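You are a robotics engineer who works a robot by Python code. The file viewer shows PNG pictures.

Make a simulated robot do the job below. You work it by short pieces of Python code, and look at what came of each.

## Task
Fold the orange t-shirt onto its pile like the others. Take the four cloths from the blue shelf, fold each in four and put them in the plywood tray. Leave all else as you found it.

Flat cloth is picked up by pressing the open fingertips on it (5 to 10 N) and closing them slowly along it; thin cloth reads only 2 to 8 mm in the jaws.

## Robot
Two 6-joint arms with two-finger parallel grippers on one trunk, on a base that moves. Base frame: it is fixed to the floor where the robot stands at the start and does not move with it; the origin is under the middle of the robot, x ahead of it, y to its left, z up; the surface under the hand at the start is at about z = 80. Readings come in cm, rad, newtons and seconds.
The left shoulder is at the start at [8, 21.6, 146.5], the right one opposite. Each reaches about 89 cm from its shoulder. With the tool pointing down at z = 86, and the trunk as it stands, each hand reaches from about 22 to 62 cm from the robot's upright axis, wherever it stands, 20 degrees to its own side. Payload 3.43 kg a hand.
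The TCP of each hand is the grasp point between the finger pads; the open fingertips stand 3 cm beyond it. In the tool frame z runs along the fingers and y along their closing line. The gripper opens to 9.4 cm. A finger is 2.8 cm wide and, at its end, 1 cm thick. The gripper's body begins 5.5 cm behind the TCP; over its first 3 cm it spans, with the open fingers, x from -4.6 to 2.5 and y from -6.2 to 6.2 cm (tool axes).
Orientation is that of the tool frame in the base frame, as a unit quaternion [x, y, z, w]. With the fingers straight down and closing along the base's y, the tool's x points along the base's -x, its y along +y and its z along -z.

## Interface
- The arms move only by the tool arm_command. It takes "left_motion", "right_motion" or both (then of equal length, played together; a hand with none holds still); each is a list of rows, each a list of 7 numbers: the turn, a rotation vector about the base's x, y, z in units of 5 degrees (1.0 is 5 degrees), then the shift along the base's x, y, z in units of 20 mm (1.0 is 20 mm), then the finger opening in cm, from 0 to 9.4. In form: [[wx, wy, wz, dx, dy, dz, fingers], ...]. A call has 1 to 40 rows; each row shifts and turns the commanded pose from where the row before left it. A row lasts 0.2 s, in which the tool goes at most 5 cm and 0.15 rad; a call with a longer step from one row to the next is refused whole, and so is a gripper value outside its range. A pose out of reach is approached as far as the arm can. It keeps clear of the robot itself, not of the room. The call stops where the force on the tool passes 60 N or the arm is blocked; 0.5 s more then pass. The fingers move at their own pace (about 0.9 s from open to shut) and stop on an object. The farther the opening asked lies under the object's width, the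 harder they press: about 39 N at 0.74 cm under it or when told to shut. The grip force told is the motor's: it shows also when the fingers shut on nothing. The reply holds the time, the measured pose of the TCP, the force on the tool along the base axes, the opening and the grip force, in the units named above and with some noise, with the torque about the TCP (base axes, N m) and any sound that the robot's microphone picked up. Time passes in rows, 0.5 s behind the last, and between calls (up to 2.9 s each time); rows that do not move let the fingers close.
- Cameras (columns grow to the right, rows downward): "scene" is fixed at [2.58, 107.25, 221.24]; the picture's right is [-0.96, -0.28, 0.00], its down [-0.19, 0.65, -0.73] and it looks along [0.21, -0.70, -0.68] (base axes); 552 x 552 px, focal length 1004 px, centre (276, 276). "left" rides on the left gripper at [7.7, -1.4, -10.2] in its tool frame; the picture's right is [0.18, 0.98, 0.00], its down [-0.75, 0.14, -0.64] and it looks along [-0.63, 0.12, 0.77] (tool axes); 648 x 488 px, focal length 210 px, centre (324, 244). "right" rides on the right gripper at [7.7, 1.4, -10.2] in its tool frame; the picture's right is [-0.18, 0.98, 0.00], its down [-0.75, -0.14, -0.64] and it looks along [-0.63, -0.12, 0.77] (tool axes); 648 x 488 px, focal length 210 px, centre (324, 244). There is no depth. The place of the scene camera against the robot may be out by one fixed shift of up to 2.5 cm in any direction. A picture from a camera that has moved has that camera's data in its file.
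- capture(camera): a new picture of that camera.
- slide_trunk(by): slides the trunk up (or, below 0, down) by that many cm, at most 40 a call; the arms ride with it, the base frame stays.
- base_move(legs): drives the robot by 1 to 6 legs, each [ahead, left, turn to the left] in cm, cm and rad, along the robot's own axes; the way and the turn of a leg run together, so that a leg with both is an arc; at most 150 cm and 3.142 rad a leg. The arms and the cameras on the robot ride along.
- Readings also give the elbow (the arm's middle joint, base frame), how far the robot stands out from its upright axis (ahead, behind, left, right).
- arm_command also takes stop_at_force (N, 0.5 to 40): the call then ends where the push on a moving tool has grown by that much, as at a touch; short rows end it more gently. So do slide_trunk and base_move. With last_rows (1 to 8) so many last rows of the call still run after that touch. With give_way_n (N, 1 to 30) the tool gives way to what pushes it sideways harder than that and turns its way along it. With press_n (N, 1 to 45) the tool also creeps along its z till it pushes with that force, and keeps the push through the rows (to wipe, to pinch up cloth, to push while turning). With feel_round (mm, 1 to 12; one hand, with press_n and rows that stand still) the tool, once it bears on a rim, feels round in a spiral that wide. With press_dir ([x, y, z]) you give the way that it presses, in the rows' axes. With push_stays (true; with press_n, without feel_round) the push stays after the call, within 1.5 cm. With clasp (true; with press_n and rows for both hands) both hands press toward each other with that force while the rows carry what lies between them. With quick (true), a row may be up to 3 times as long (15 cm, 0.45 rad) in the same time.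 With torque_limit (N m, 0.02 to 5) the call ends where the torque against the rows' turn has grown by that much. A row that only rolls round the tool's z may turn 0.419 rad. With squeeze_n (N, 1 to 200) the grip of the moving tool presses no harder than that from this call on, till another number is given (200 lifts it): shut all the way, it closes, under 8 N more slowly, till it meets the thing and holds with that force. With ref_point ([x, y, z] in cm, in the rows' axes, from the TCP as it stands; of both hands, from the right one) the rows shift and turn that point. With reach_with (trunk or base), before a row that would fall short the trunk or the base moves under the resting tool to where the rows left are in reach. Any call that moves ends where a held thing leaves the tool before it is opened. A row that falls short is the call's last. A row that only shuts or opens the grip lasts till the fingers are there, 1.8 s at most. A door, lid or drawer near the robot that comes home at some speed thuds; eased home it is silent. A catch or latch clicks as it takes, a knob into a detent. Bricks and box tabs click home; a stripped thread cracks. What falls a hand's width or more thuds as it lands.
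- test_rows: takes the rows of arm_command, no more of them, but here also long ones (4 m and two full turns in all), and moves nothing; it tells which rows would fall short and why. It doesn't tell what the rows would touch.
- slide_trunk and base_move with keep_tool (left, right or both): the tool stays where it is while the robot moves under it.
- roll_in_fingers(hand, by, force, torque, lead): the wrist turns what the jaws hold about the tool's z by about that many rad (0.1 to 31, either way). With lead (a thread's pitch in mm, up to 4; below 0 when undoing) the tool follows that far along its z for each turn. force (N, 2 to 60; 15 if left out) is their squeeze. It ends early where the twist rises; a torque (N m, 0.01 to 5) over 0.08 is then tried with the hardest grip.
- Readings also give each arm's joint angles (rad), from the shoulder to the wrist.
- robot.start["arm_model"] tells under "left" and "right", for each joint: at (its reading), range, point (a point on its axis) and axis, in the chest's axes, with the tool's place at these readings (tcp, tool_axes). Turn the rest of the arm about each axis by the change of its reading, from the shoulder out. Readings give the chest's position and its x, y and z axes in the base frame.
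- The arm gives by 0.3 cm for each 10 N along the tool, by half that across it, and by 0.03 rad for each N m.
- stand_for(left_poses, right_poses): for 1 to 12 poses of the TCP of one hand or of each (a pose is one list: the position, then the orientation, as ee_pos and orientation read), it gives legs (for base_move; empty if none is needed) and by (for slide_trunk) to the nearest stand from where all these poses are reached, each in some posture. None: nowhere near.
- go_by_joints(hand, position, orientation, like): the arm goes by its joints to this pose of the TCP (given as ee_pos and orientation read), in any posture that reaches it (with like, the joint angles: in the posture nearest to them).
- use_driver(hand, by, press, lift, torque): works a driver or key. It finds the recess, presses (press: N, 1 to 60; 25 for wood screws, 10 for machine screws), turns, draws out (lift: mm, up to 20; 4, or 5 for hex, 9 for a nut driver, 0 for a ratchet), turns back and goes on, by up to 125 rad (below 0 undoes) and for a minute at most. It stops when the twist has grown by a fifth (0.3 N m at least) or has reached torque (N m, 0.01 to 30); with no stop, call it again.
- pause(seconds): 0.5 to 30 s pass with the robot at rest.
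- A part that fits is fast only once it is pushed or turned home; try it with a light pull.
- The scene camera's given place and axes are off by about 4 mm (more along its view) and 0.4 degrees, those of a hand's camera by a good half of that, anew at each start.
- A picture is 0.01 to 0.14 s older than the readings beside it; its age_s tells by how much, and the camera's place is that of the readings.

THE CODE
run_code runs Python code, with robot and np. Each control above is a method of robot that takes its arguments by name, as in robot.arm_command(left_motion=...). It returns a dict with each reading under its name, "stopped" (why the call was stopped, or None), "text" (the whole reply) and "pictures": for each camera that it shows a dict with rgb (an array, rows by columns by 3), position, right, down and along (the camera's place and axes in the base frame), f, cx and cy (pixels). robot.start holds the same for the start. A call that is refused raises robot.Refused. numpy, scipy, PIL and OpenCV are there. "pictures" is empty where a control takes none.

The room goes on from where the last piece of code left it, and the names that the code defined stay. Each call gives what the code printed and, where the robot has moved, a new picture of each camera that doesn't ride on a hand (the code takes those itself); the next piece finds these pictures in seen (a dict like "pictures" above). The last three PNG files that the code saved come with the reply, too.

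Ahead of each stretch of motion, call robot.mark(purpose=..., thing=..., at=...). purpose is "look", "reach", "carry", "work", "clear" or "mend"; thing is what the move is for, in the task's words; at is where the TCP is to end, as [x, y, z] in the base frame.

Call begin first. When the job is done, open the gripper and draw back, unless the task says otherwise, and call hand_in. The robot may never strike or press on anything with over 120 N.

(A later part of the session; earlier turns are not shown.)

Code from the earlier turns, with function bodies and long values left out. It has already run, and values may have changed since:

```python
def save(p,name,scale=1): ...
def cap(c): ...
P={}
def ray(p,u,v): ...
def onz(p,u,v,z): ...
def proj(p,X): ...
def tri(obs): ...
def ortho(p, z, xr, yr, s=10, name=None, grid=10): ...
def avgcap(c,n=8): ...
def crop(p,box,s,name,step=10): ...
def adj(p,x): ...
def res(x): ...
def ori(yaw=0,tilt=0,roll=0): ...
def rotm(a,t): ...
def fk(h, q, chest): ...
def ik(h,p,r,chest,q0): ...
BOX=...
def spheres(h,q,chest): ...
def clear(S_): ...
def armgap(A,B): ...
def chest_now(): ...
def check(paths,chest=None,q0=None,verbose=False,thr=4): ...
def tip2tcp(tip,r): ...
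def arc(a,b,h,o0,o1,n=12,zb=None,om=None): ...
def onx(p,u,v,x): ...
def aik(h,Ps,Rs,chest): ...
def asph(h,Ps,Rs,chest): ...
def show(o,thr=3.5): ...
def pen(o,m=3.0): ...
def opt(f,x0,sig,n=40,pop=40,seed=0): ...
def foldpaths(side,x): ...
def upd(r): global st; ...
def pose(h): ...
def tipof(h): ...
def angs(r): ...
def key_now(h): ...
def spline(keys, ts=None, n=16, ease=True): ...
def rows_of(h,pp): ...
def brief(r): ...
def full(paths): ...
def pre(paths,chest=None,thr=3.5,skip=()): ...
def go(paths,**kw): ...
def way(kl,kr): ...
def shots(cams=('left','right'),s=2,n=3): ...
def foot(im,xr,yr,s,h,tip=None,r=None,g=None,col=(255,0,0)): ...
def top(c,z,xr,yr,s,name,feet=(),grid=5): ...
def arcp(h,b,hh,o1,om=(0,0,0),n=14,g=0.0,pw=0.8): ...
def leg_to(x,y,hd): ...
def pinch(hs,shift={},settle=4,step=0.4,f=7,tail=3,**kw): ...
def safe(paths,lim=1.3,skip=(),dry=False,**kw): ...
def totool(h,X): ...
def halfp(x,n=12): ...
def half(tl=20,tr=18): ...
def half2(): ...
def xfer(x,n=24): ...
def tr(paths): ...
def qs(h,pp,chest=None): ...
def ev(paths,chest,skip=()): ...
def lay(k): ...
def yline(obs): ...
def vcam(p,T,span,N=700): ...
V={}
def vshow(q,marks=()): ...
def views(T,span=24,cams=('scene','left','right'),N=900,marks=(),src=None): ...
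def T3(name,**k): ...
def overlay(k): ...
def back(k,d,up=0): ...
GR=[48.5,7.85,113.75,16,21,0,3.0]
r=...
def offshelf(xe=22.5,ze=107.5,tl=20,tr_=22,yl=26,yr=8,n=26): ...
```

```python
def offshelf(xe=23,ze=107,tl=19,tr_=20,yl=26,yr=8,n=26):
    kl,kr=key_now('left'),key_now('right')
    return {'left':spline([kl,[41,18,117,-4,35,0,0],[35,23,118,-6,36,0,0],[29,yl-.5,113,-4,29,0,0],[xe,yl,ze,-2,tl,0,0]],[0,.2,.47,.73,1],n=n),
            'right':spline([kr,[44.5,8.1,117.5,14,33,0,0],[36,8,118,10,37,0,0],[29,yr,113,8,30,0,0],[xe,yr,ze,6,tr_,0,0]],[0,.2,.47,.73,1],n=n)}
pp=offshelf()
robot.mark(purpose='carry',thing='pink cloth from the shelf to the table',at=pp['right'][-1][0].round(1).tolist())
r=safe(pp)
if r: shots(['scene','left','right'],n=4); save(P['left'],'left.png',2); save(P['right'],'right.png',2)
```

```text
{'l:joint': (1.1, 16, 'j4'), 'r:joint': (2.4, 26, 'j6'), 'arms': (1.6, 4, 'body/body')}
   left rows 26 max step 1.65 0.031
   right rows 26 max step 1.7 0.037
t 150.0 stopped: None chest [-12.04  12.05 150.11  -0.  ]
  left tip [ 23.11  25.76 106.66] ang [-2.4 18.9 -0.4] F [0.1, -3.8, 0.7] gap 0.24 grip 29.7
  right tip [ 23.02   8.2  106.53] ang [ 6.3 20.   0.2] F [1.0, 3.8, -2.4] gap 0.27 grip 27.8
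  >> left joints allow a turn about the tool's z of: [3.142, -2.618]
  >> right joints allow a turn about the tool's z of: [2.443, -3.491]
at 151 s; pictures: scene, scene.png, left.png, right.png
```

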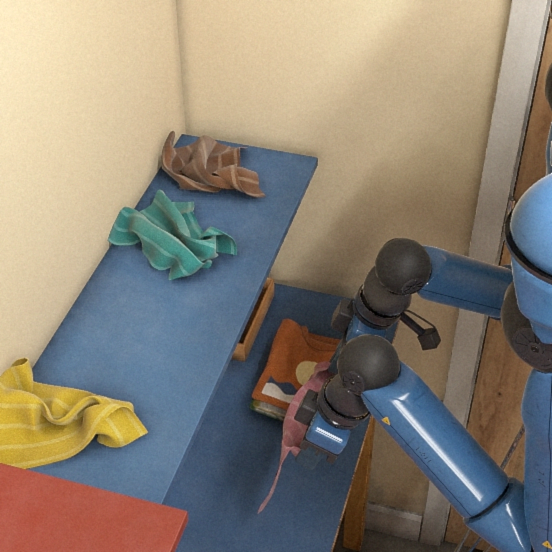

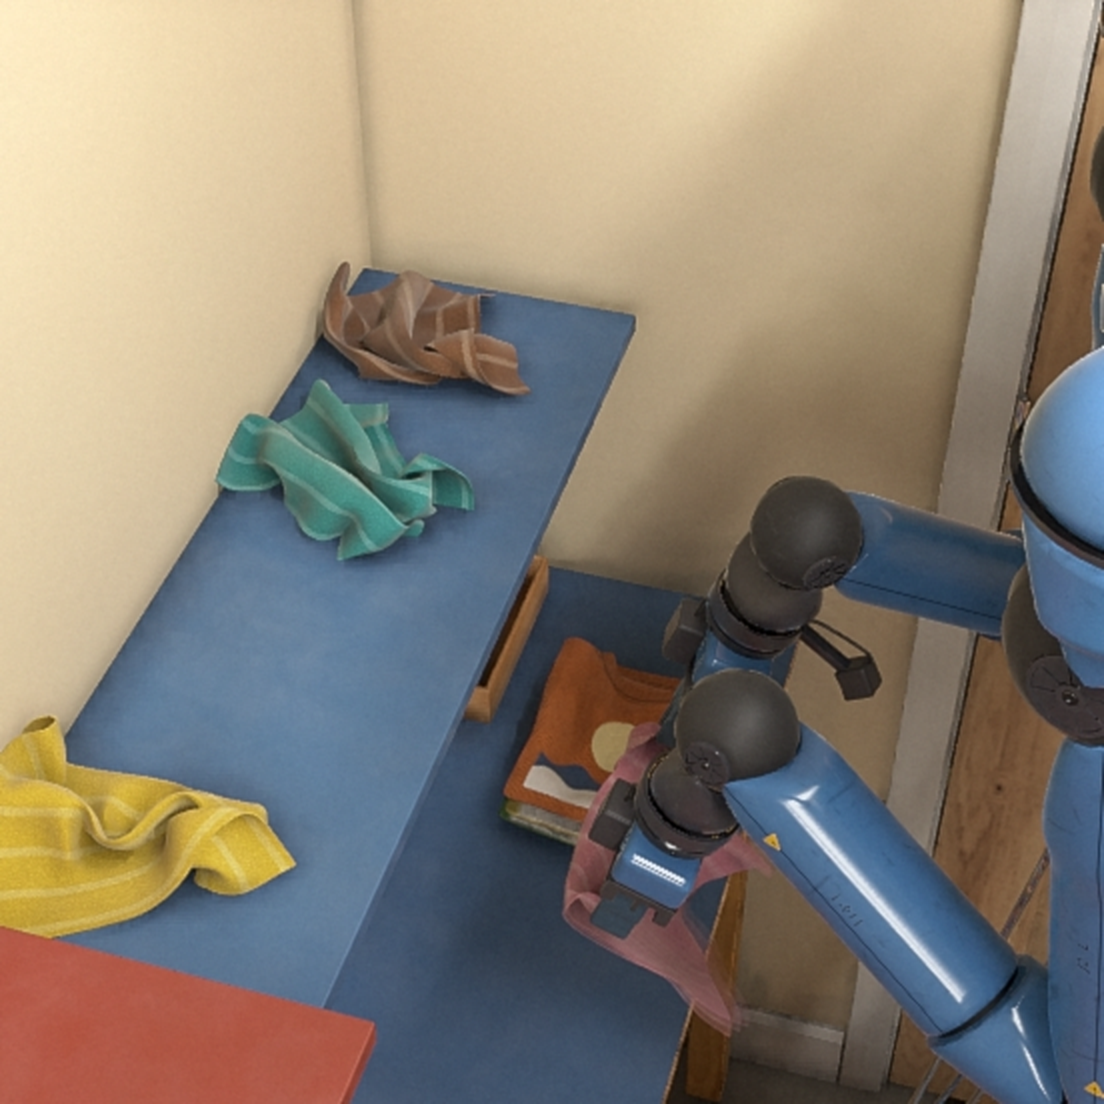

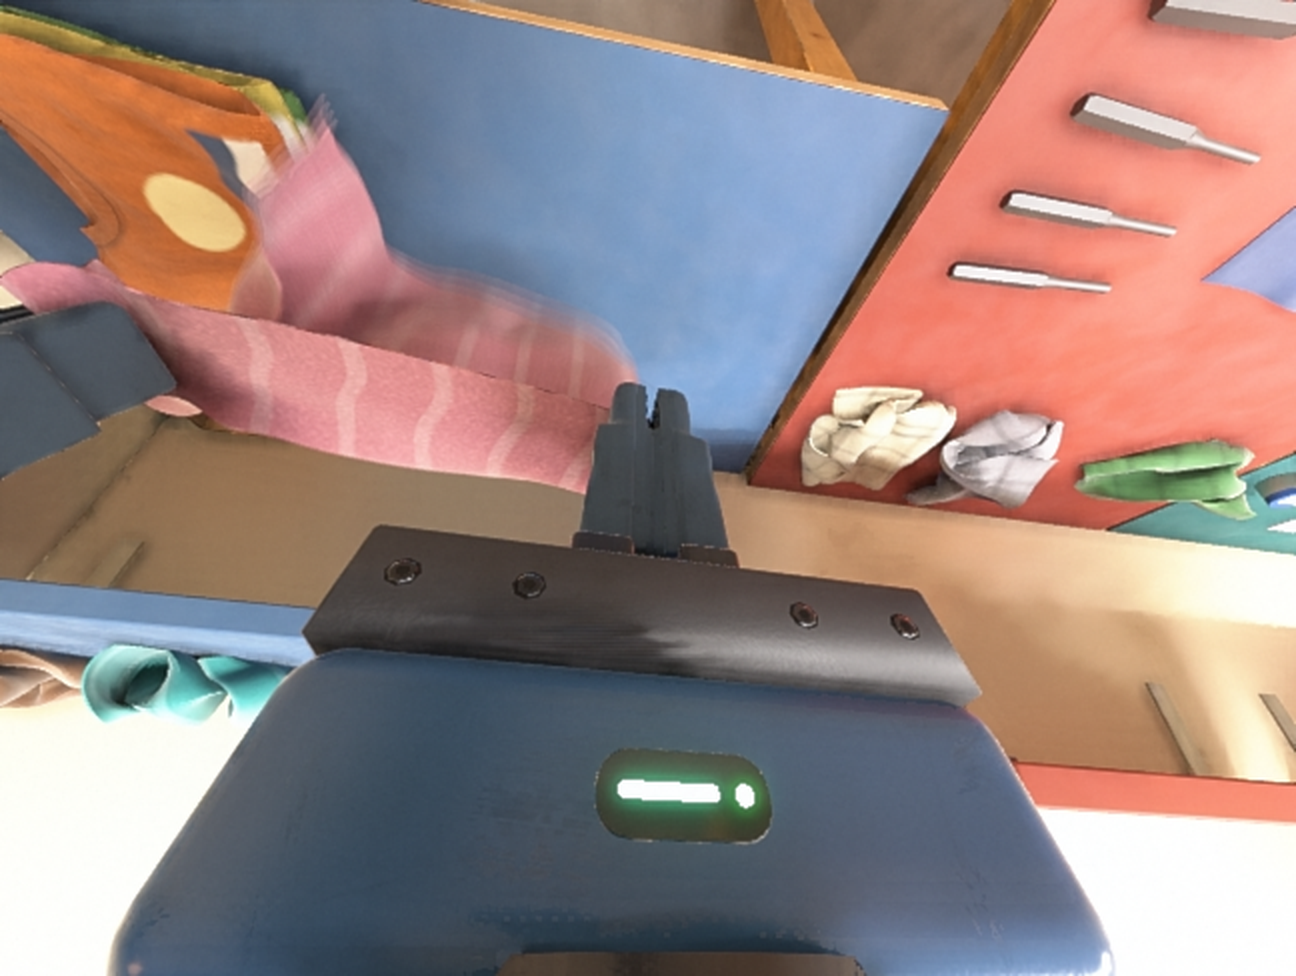

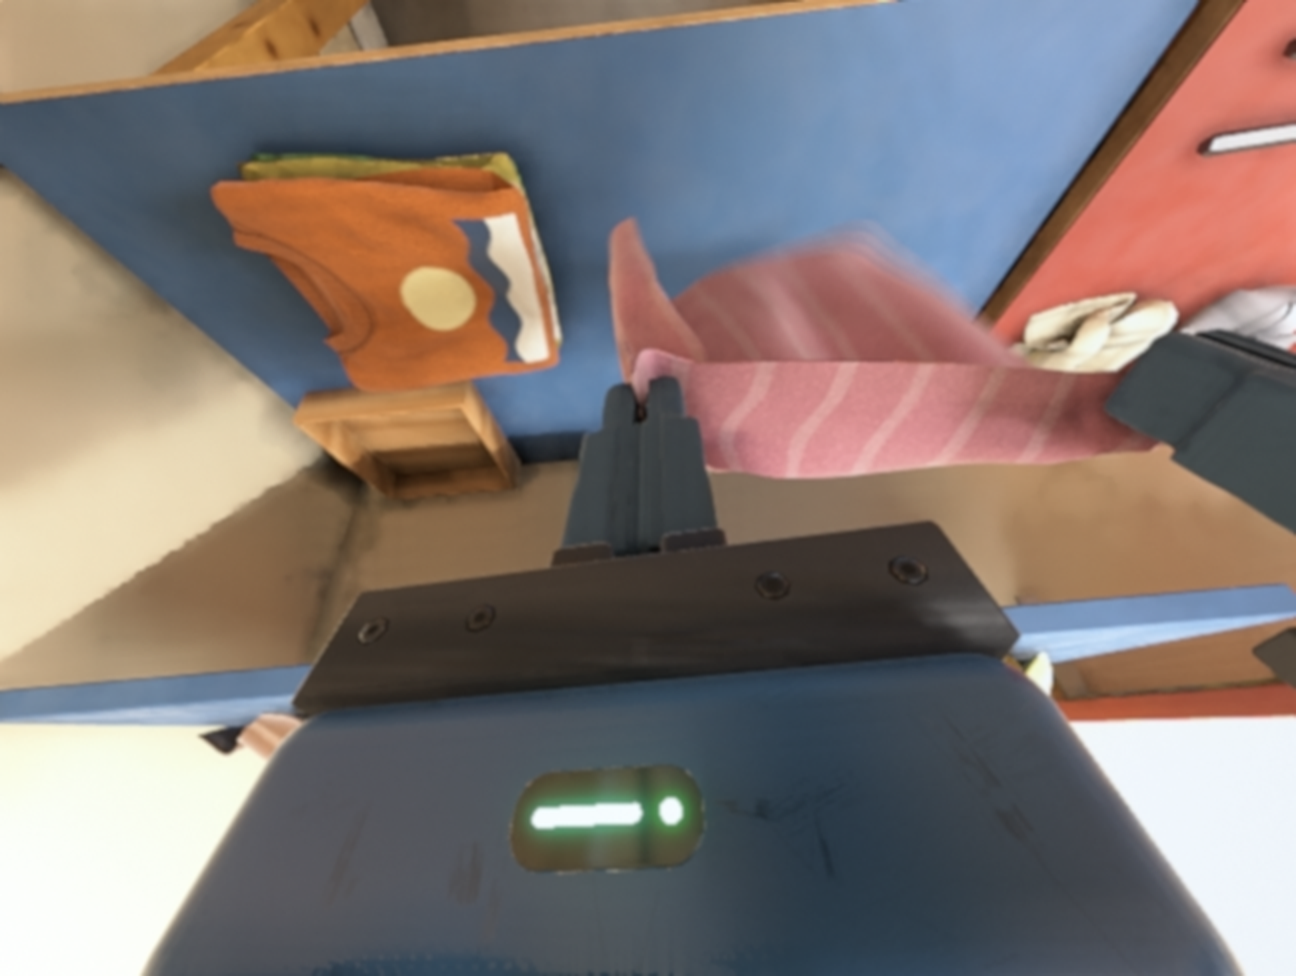

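```python
shots(['scene','left','right'],n=1); views([24,16,95],38)
```

```text
at 155 s; pictures: a.png, b.png, c.png
```

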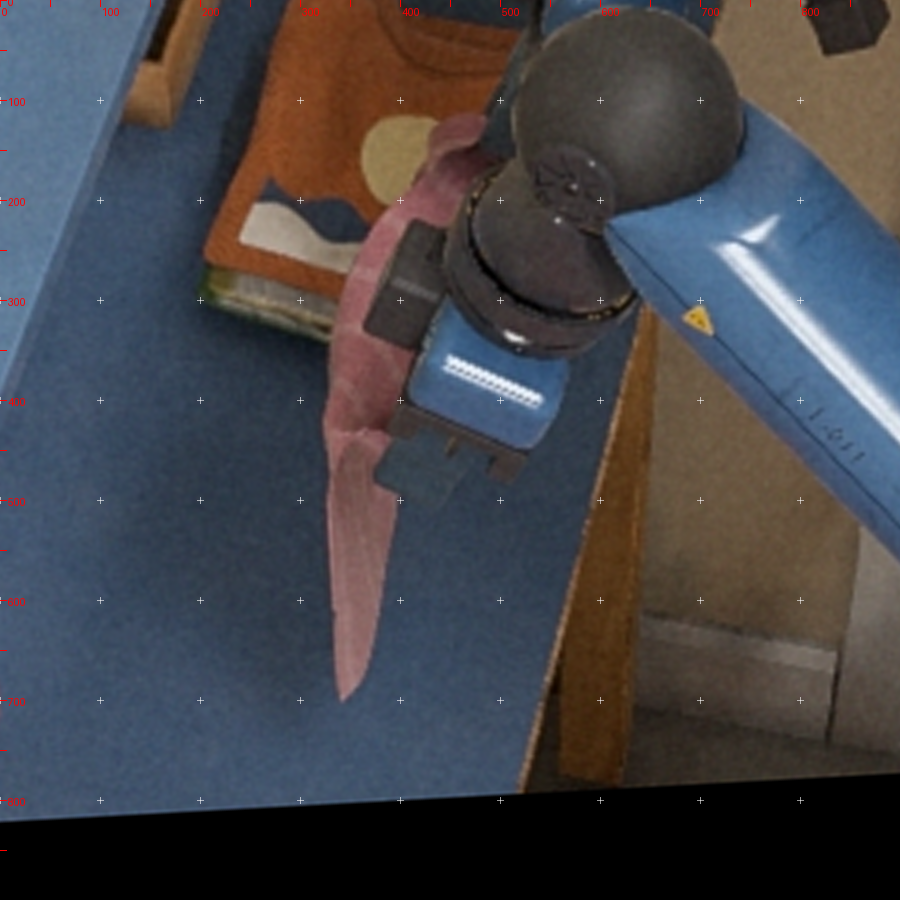

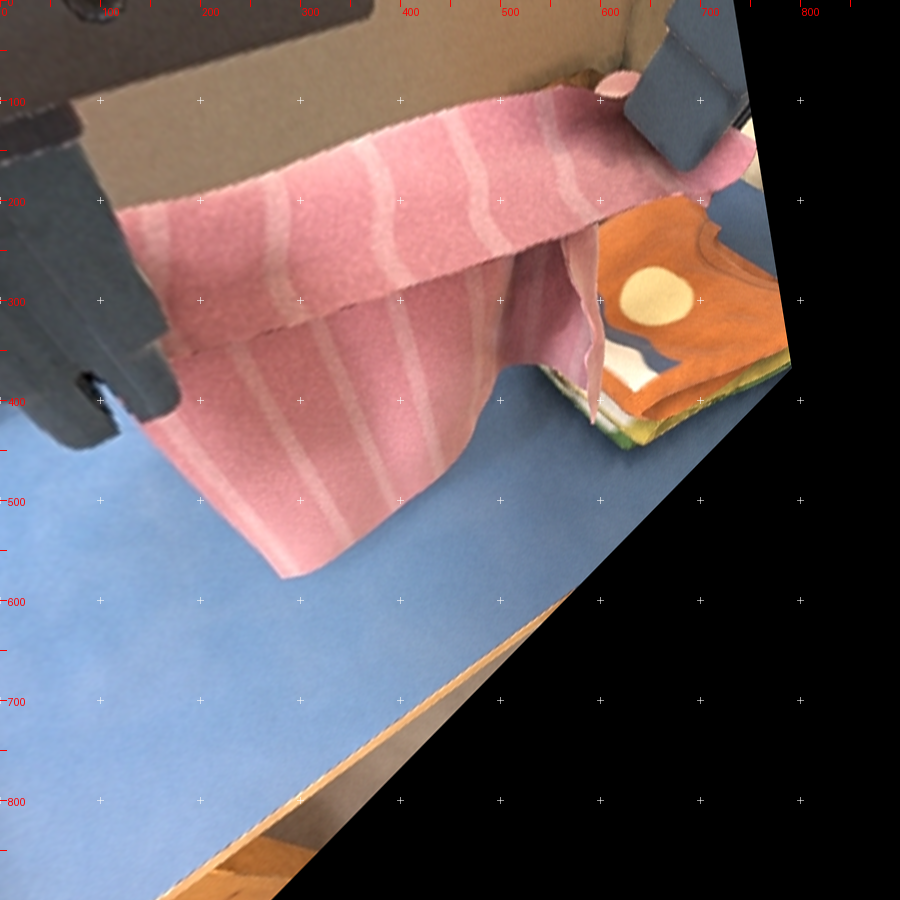

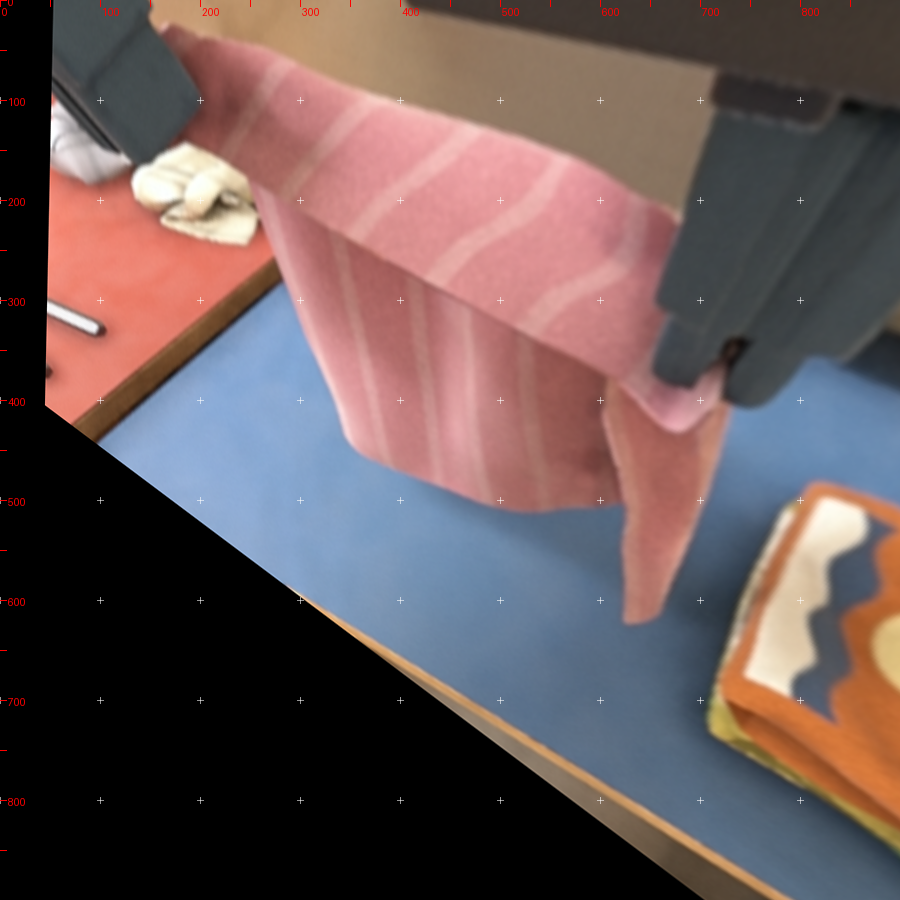

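```python
a=T3('bottom left',s=(343,700),l=(283,578),r=(347,441)); b=T3('bottom right',l=(595,423),r=(627,623))
for i,(l,r_) in enumerate([((290,322),(285,197)),((405,287),(355,237)),((505,254),(432,281)),((592,223),(527,332))]): T3('hem stripe',l=l,r=r_)
for i,(l,r_) in enumerate([((272,178),(362,97)),((368,140),(470,128)),((455,110),(562,157))]): T3('crest stripe',l=l,r=r_)
```

```text
bottom left [26.65 24.29 87.18] [[3.7, 0.8], [1.1, 6.2], [5.2, -5.9]]
bottom right [23.61  6.42 89.63] [[3.2, 4.8], [3.0, -6.4]]
hem stripe [ 23.31  21.36 105.53] [[3.0, 6.1], [1.6, -5.4]]
hem stripe [ 22.72  18.31 105.58] [[2.1, 4.8], [1.6, -4.6]]
hem stripe [ 22.17  15.39 105.65] [[1.9, 4.8], [1.9, -5.0]]
hem stripe [ 21.88  12.42 105.57] [[1.9, 5.1], [2.5, -5.8]]
crest stripe [ 25.87  20.05 107.7 ] [[2.3, 5.7], [1.0, -5.2]]
crest stripe [ 26.61  16.86 107.33] [[1.7, 5.2], [1.4, -5.2]]
crest stripe [ 26.53  13.96 107.35] [[1.2, 4.6], [1.7, -4.9]]
at 155 s; pictures: none, as the robot has not moved
```

```python
shots(('scene','left','right'))
print(key_now('left'),key_now('right'),chest_now())
print(BOX)
```

```text
[np.float64(23.109747354394138), np.float64(25.7578980413813), np.float64(106.66173760631945), np.float64(-2.370498295201686), np.float64(18.895151917139742), np.float64(-0.41900592061208), 0.0] [np.float64(23.017548073314618), np.float64(8.201020160019214), np.float64(106.53043442364562), np.float64(6.257035058285511), np.float64(19.971974425600592), np.float64(0.17948435768949747), 0.0] (-12.04, 12.05, 150.11, -0.000799999829333399)
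{'shelf': ([37.6, -35, 111.1], [64, 43.5, 113.1]), 'redshelf': ([32.5, 43.8, 114.5], [64, 130, 119]), 'back': ([62.6, -100, 0], [100, 200, 300]), 'side': ([-100, -100, 0], [100, -34.7, 300]), 'table': ([19.2, -34, 74], [63, 43.3, 80]), 'redtable': ([1, 43.3, 74], [63, 130, 82.4]), 'tray': ([44.6, -31, 80], [62.6, -12, 84.2]), 'pile': ([21, -19.5, 80], [40, 2.3, 86.8]), 'brk1': ([45, -30.2, 110.5], [63, -27.4, 112]), 'brk2': ([45, 36.5, 110.5], [63, 39.5, 112]), 'frame': ([-100, -100, 0], [14, -33.0, 300])}
at 155 s; pictures: scene.png, left.png, right.png
```

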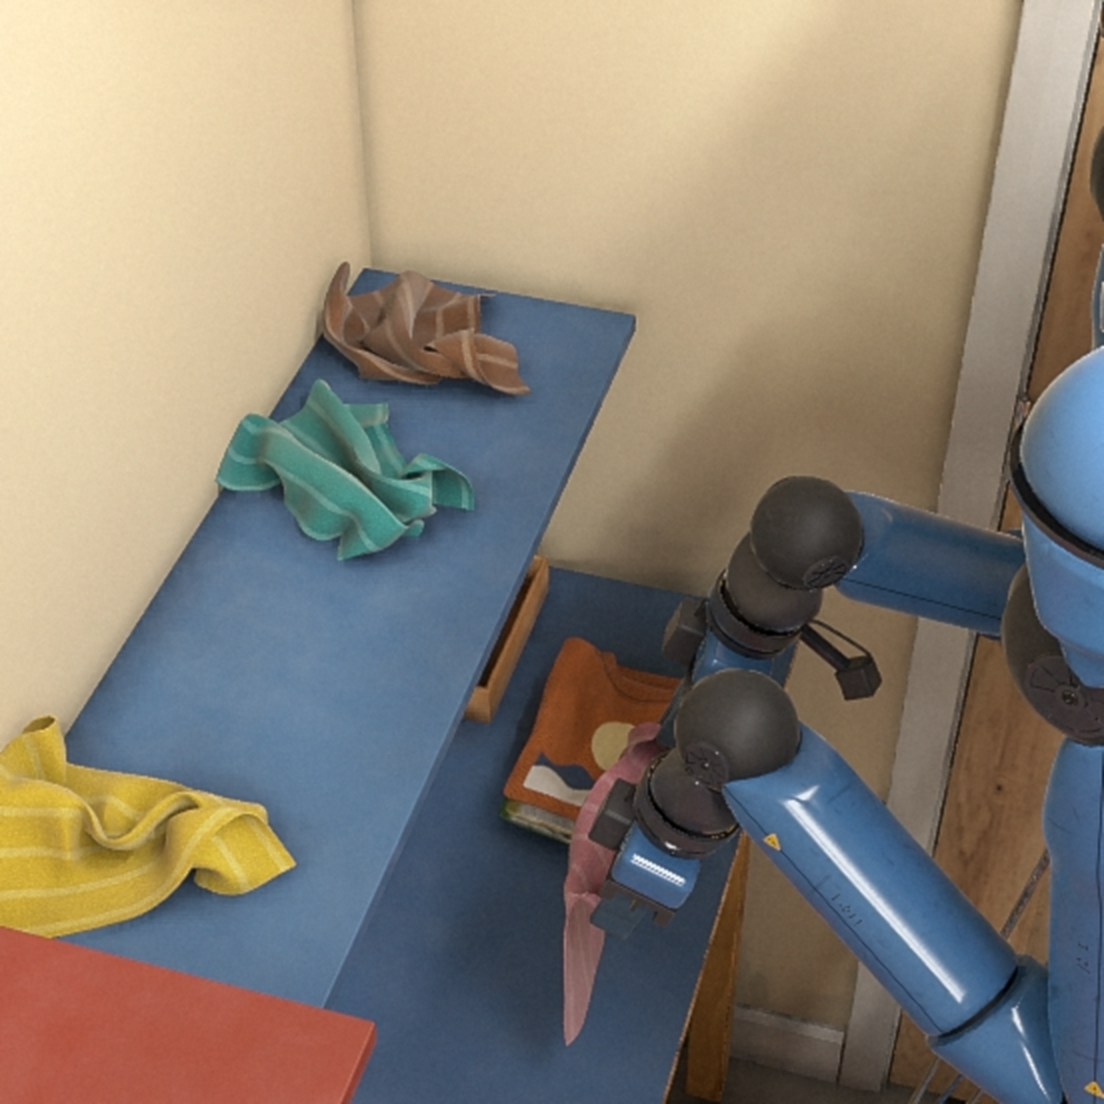

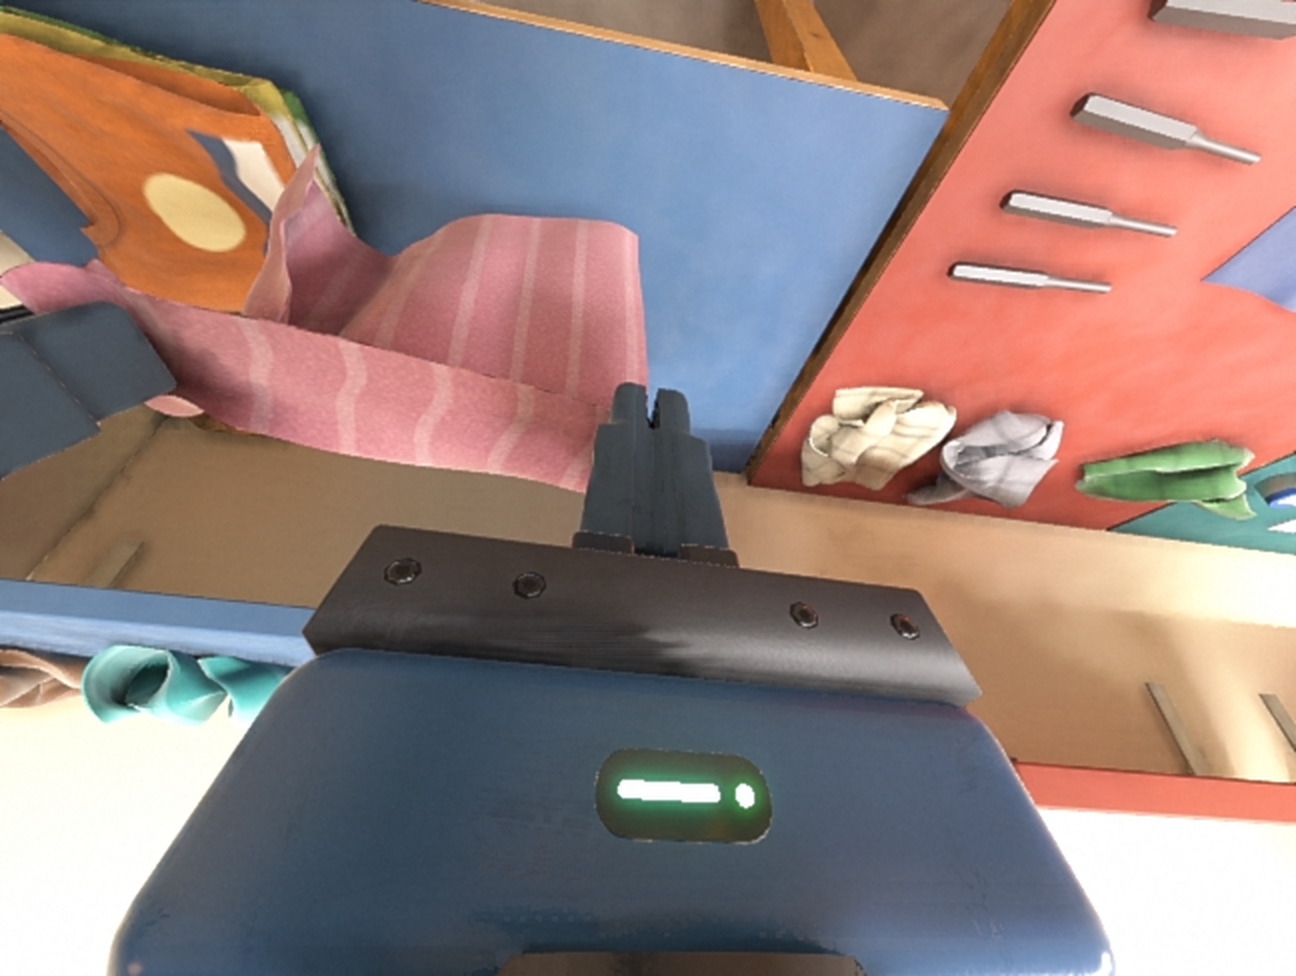

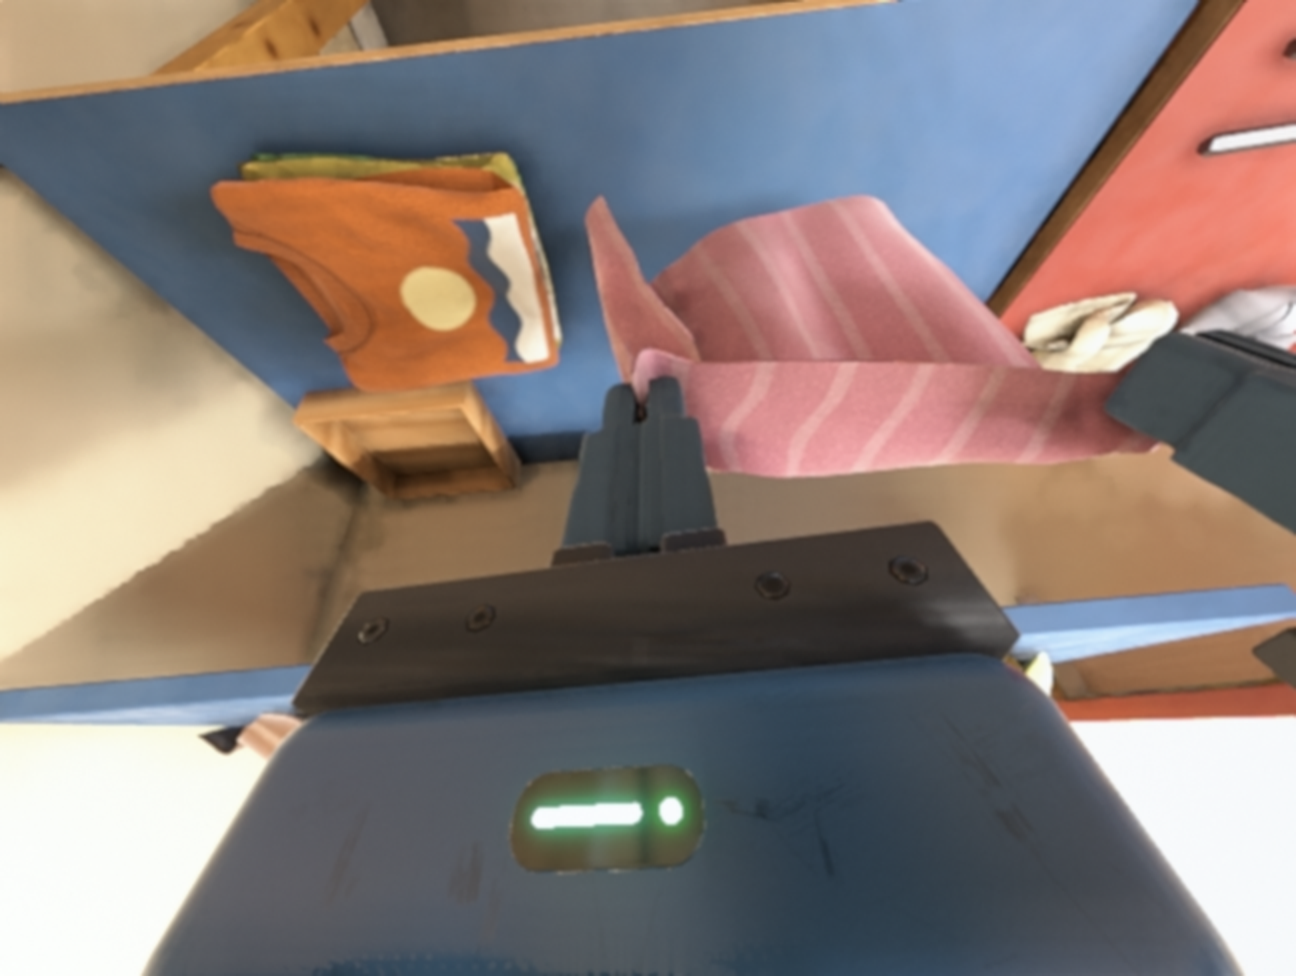

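```python
kL=key_now('left'); kR=key_now('right')
def both(keys,ts,n,yc=None):
    # keys: [x, ycentre, z, tilt, spread]
    L=[kL]+[[k[0],k[1]+k[4]/2,k[2],kL[3],k[3],0,0] for k in keys]
    Rr=[kR]+[[k[0],k[1]-k[4]/2,k[2],kR[3],k[3],0,0] for k in keys]
    return {'left':spline(L,ts,n),'right':spline(Rr,ts,n)}
pp=both([[15.5,19.5,102,4,17.1],[14.0,20,95,0,17.1],[17.5,20,88.5,0,17.1],[26,20,86.0,4,17.1],[37,20,85.5,12,17.1]],[0,1,1.7,2.5,3.5,4.8],28)
safe(pp,dry=True)
```

```text
{'l:joint': (1.2, 6, 'j6'), 'l:shelf': (2.1, 28, 'ball'), 'r:joint': (-0.3, 6, 'j6'), 'r:shelf': (2.1, 28, 'ball'), 'r:in:joint': (2.8, 11, 'j1')}
   left rows 28 max step 2.34 0.039
   right rows 28 max step 2.34 0.042
NOT RUN {'r:joint': (np.float64(-0.27472313033479523), np.int64(6), 'j6')}
at 155 s; pictures: scene
```

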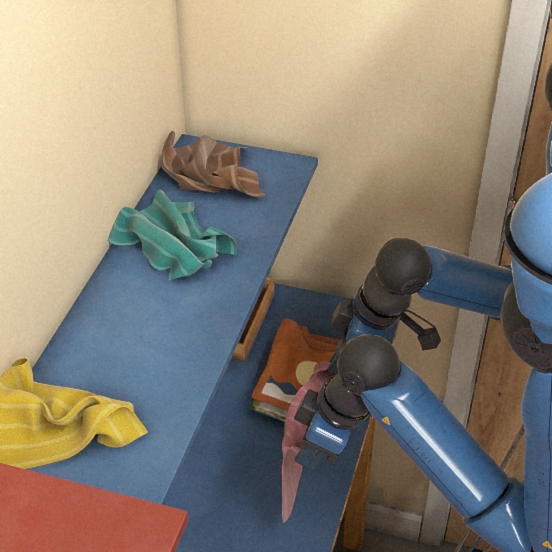

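```python
pp=both([[16.5,19.3,101.5,11,17.1],[14.3,20,94.5,4,17.1],[17.8,20,88.3,3,17.1],[26,20,86.0,8,17.1],[37,20,85.3,18,17.1]],[0,1,1.7,2.5,3.5,4.8],28)
robot.mark(purpose='work',thing='pink cloth',at=[36,20,88])
r=safe(pp)
if r: shots(('scene','left','right'))
```

```text
{'l:joint': (1.6, 4, 'j4'), 'r:joint': (2.1, 5, 'j6'), 'r:in:joint': (2.0, 9, 'j1')}
   left rows 28 max step 2.34 0.043
   right rows 28 max step 2.35 0.043
t 161.3 stopped: None chest [-11.98  12.04 150.11  -0.  ]
  left tip [37.09 28.56 85.32] ang [-2.4 17.7  0. ] F [-1.2, -1.8, -1.1] gap 0.24 grip 28.6
  right tip [37.05 11.33 85.3 ] ang [ 6.  17.6 -0. ] F [0.7, 3.4, -1.7] gap 0.27 grip 26.9
  >> left joints allow a turn about the tool's z of: [2.967, -2.793]
  >> right joints allow a turn about the tool's z of: [2.443, -3.316]
at 161 s; pictures: scene, scene.png, left.png, right.png
```

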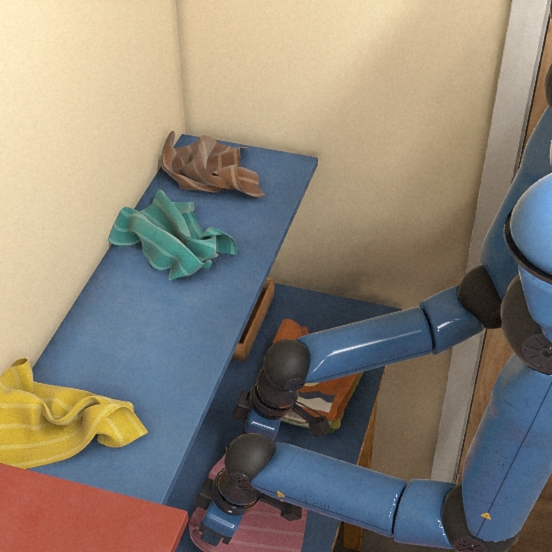

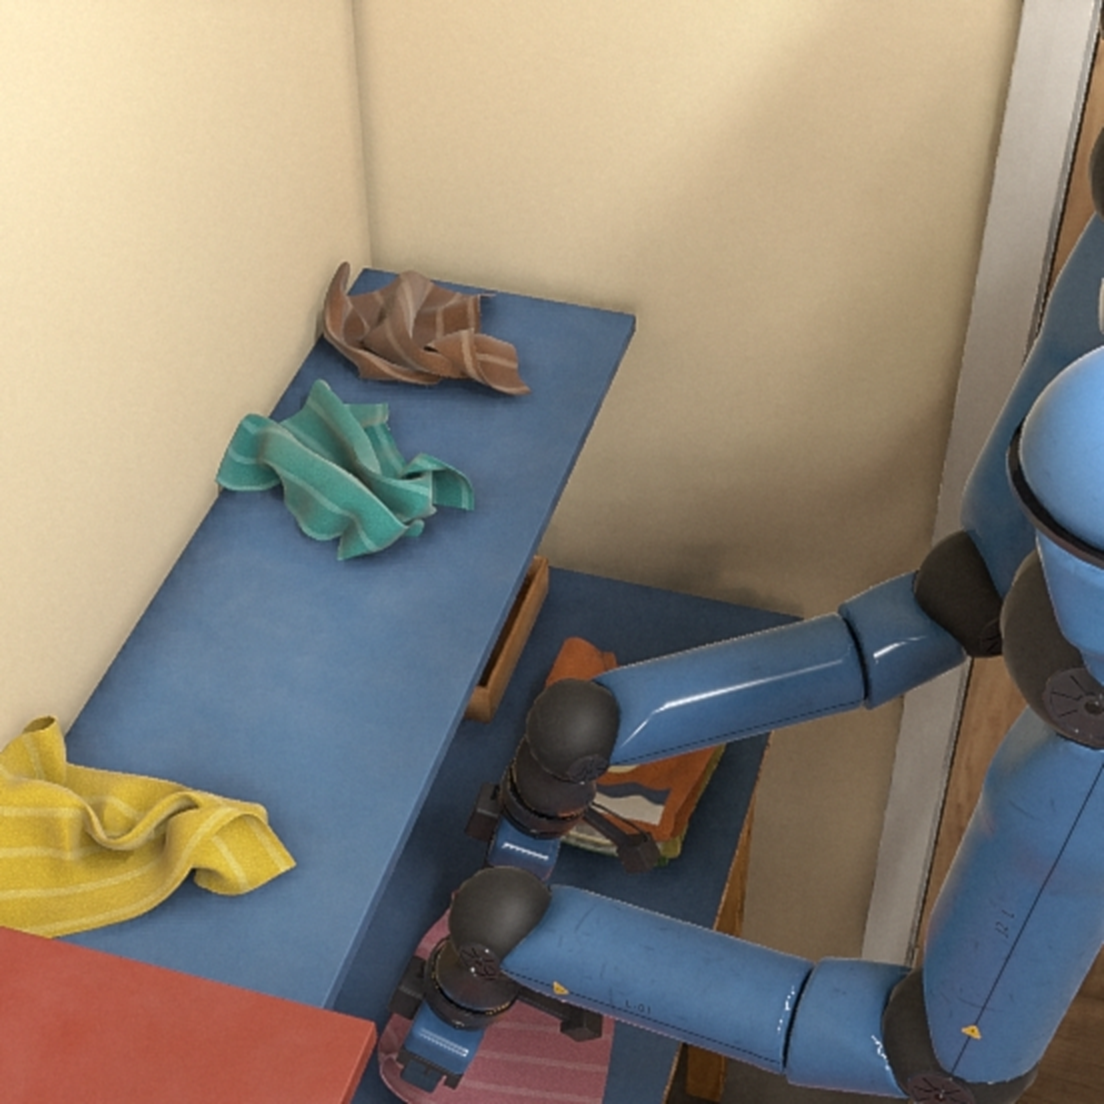

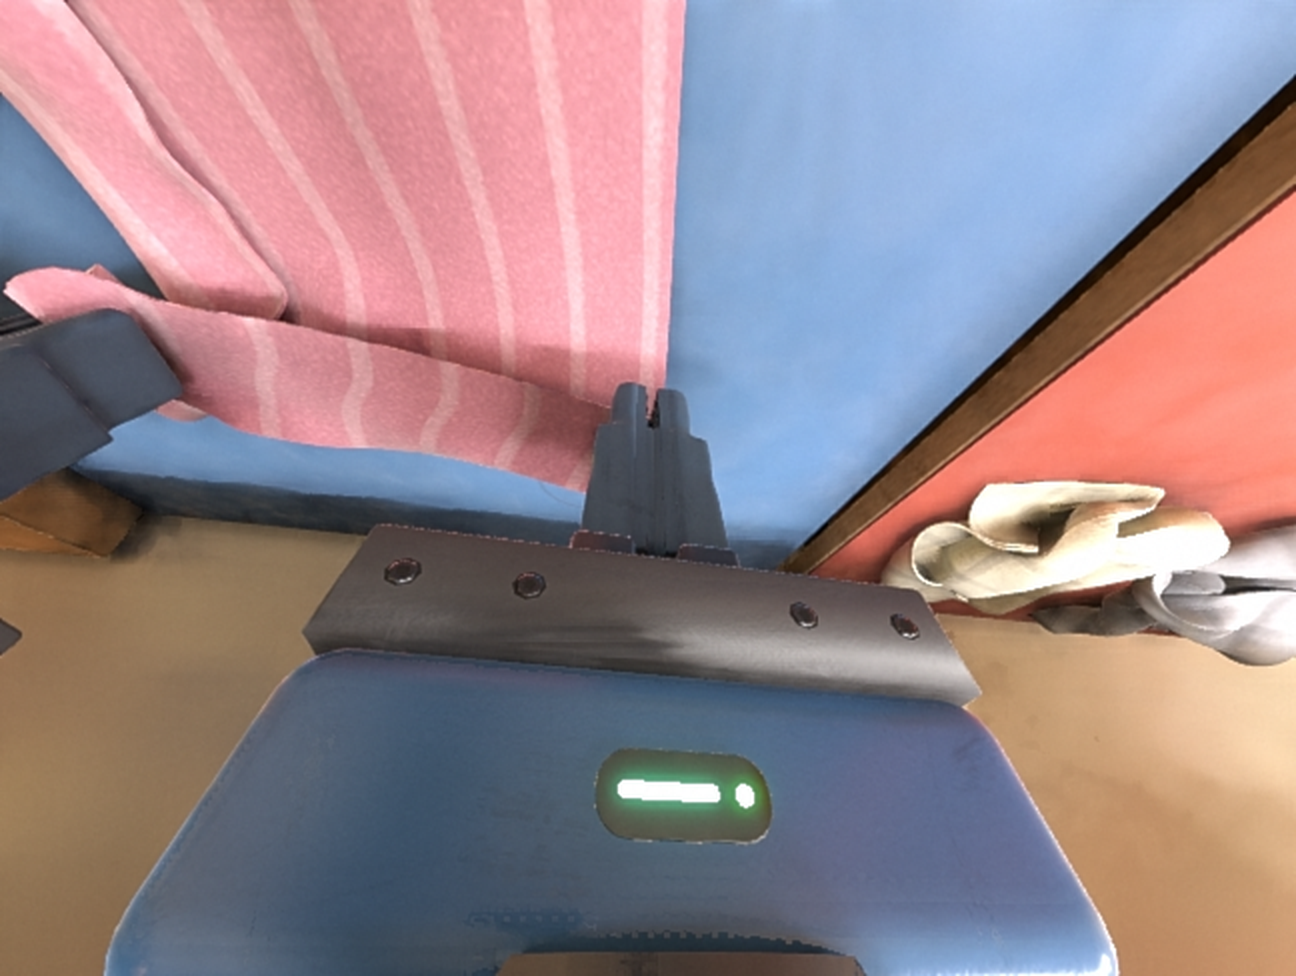

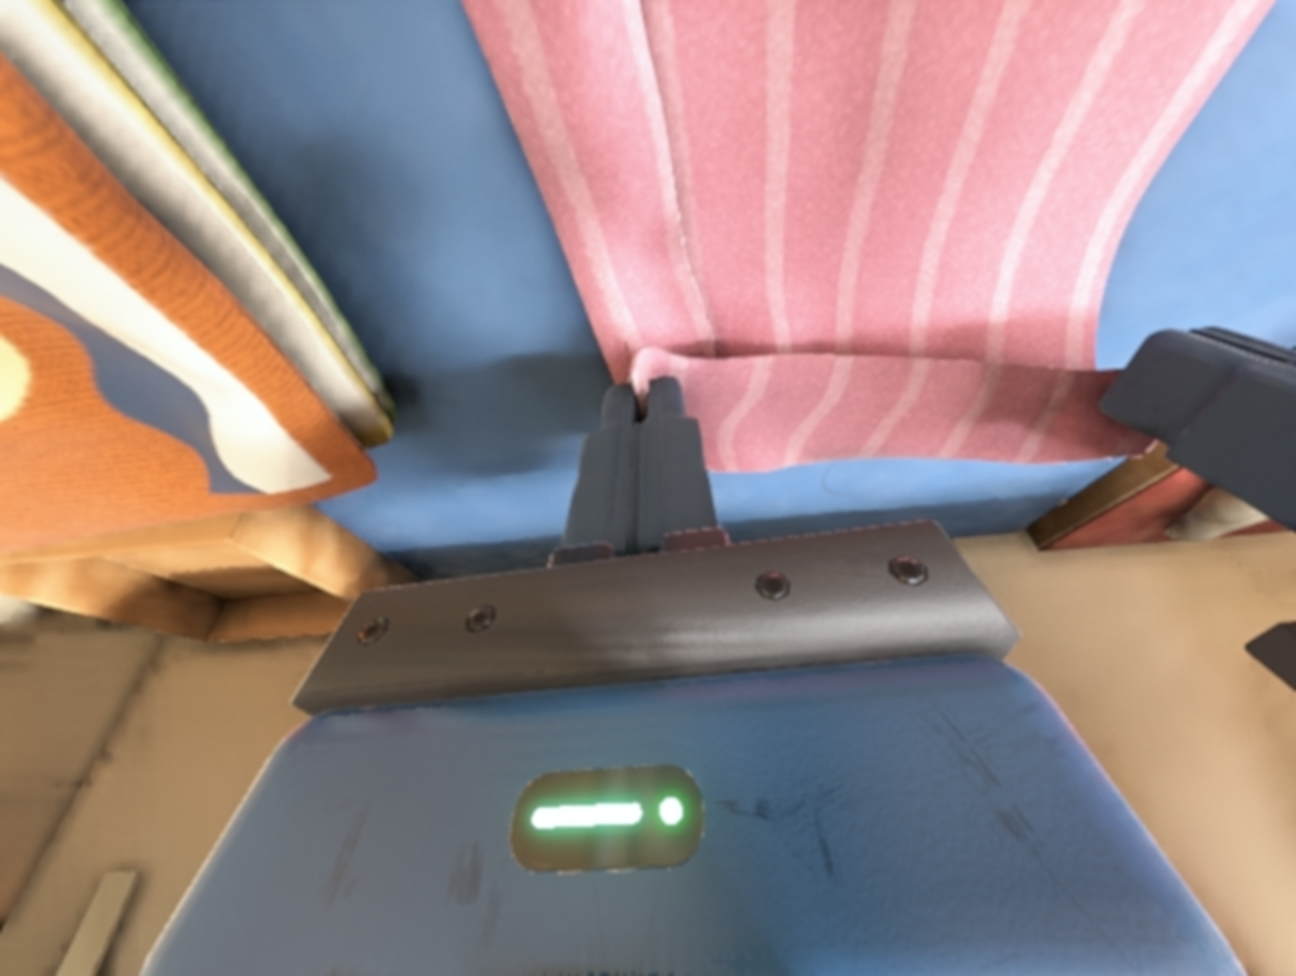

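```python
a=top('scene',80.2,(15,50),(0,40),22,'a.png',feet=['left','right'])
b=top('left',80.2,(15,50),(0,40),22,'b.png',feet=['left','right'])
c=top('right',80.2,(15,50),(0,40),22,'c.png',feet=['left','right'])
print(onz(P['scene'],612/2,1020/2,80.2),onz(P['scene'],603/2,1100/2,80.2))
```

```text
[25.14198555 16.62547183 80.2       ] [23.88794777 23.99094118 80.2       ]
at 161 s; pictures: a.png, b.png, c.png
```

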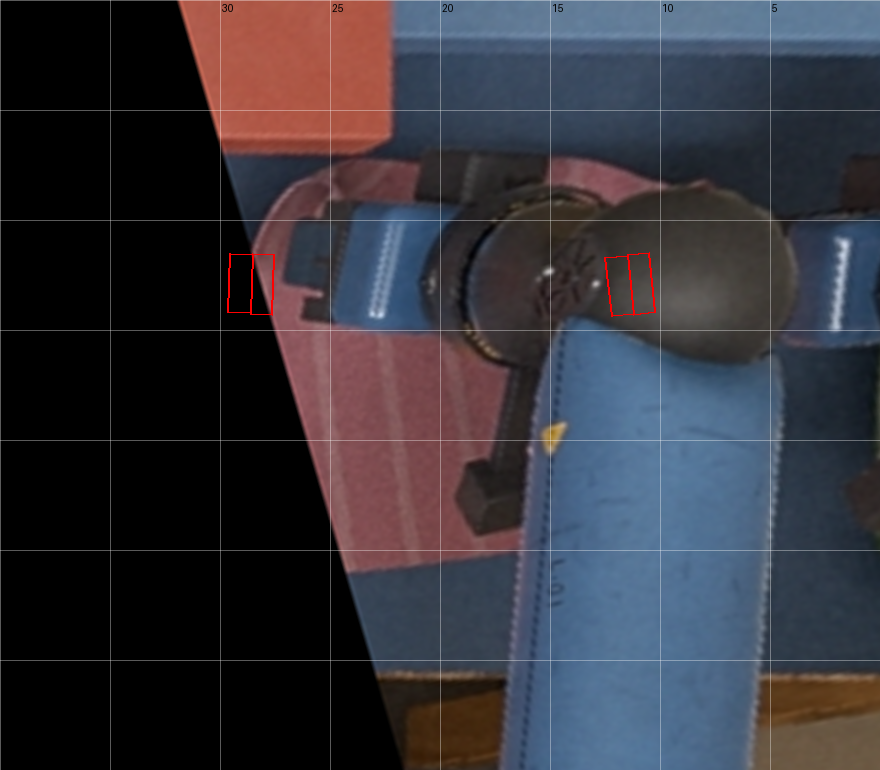

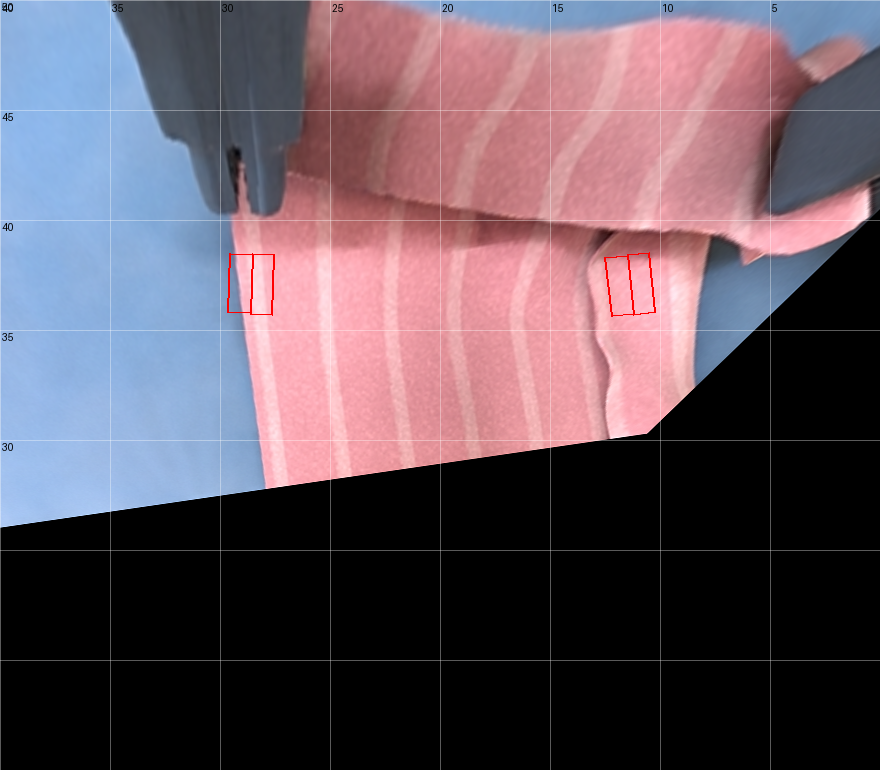

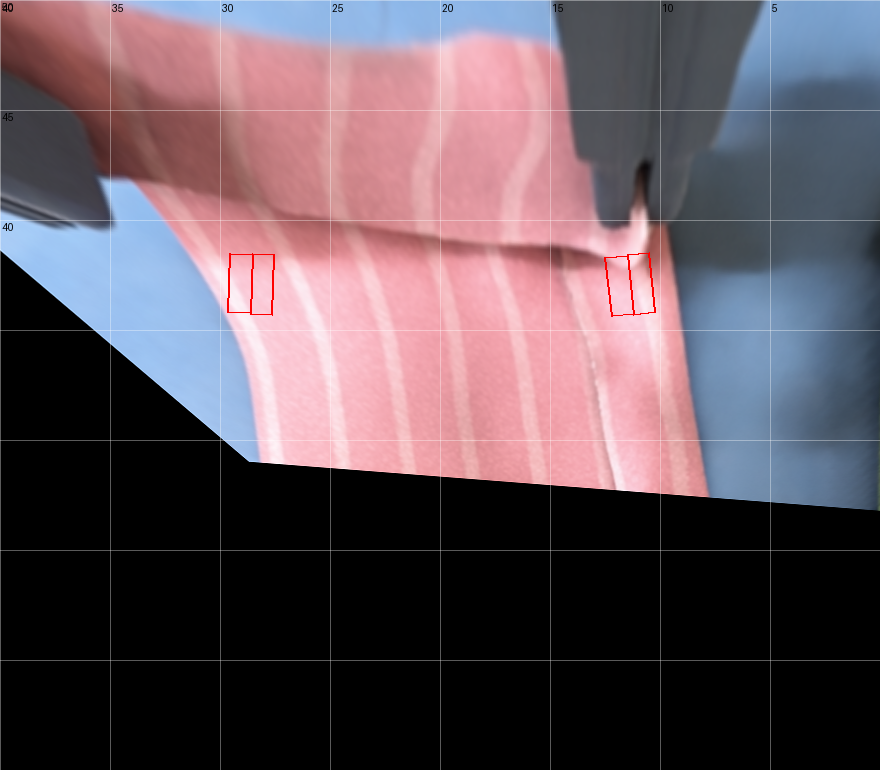

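```python
for l,r_ in [((262,320),(762,356)),((358,343),(840,353)),((445,362),(925,358)),((533,385),(995,365))]:
    X,e=tri([(P['left'],l[0]/2,l[1]/2),(P['right'],r_[0]/2,r_[1]/2)]); print(X.round(2),e)
crop(P['left'],(0,110,200,240),6,'a.png'); crop(P['right'],(480,140,640,260),6,'b.png')
```

```text
[35.94 15.5  84.  ] [array([-0.4, -3.2]), array([0.1, 3. ])]
[36.29 18.35 83.94] [array([-0.3, -4.3]), array([0. , 4.1])]
[36.47 21.32 84.24] [array([ 0. , -2.5]), array([-0.1,  2.5])]
[37.18 24.26 84.12] [array([ 0.1, -1.7]), array([-0.1,  1.7])]
at 161 s; pictures: a.png, b.png
```

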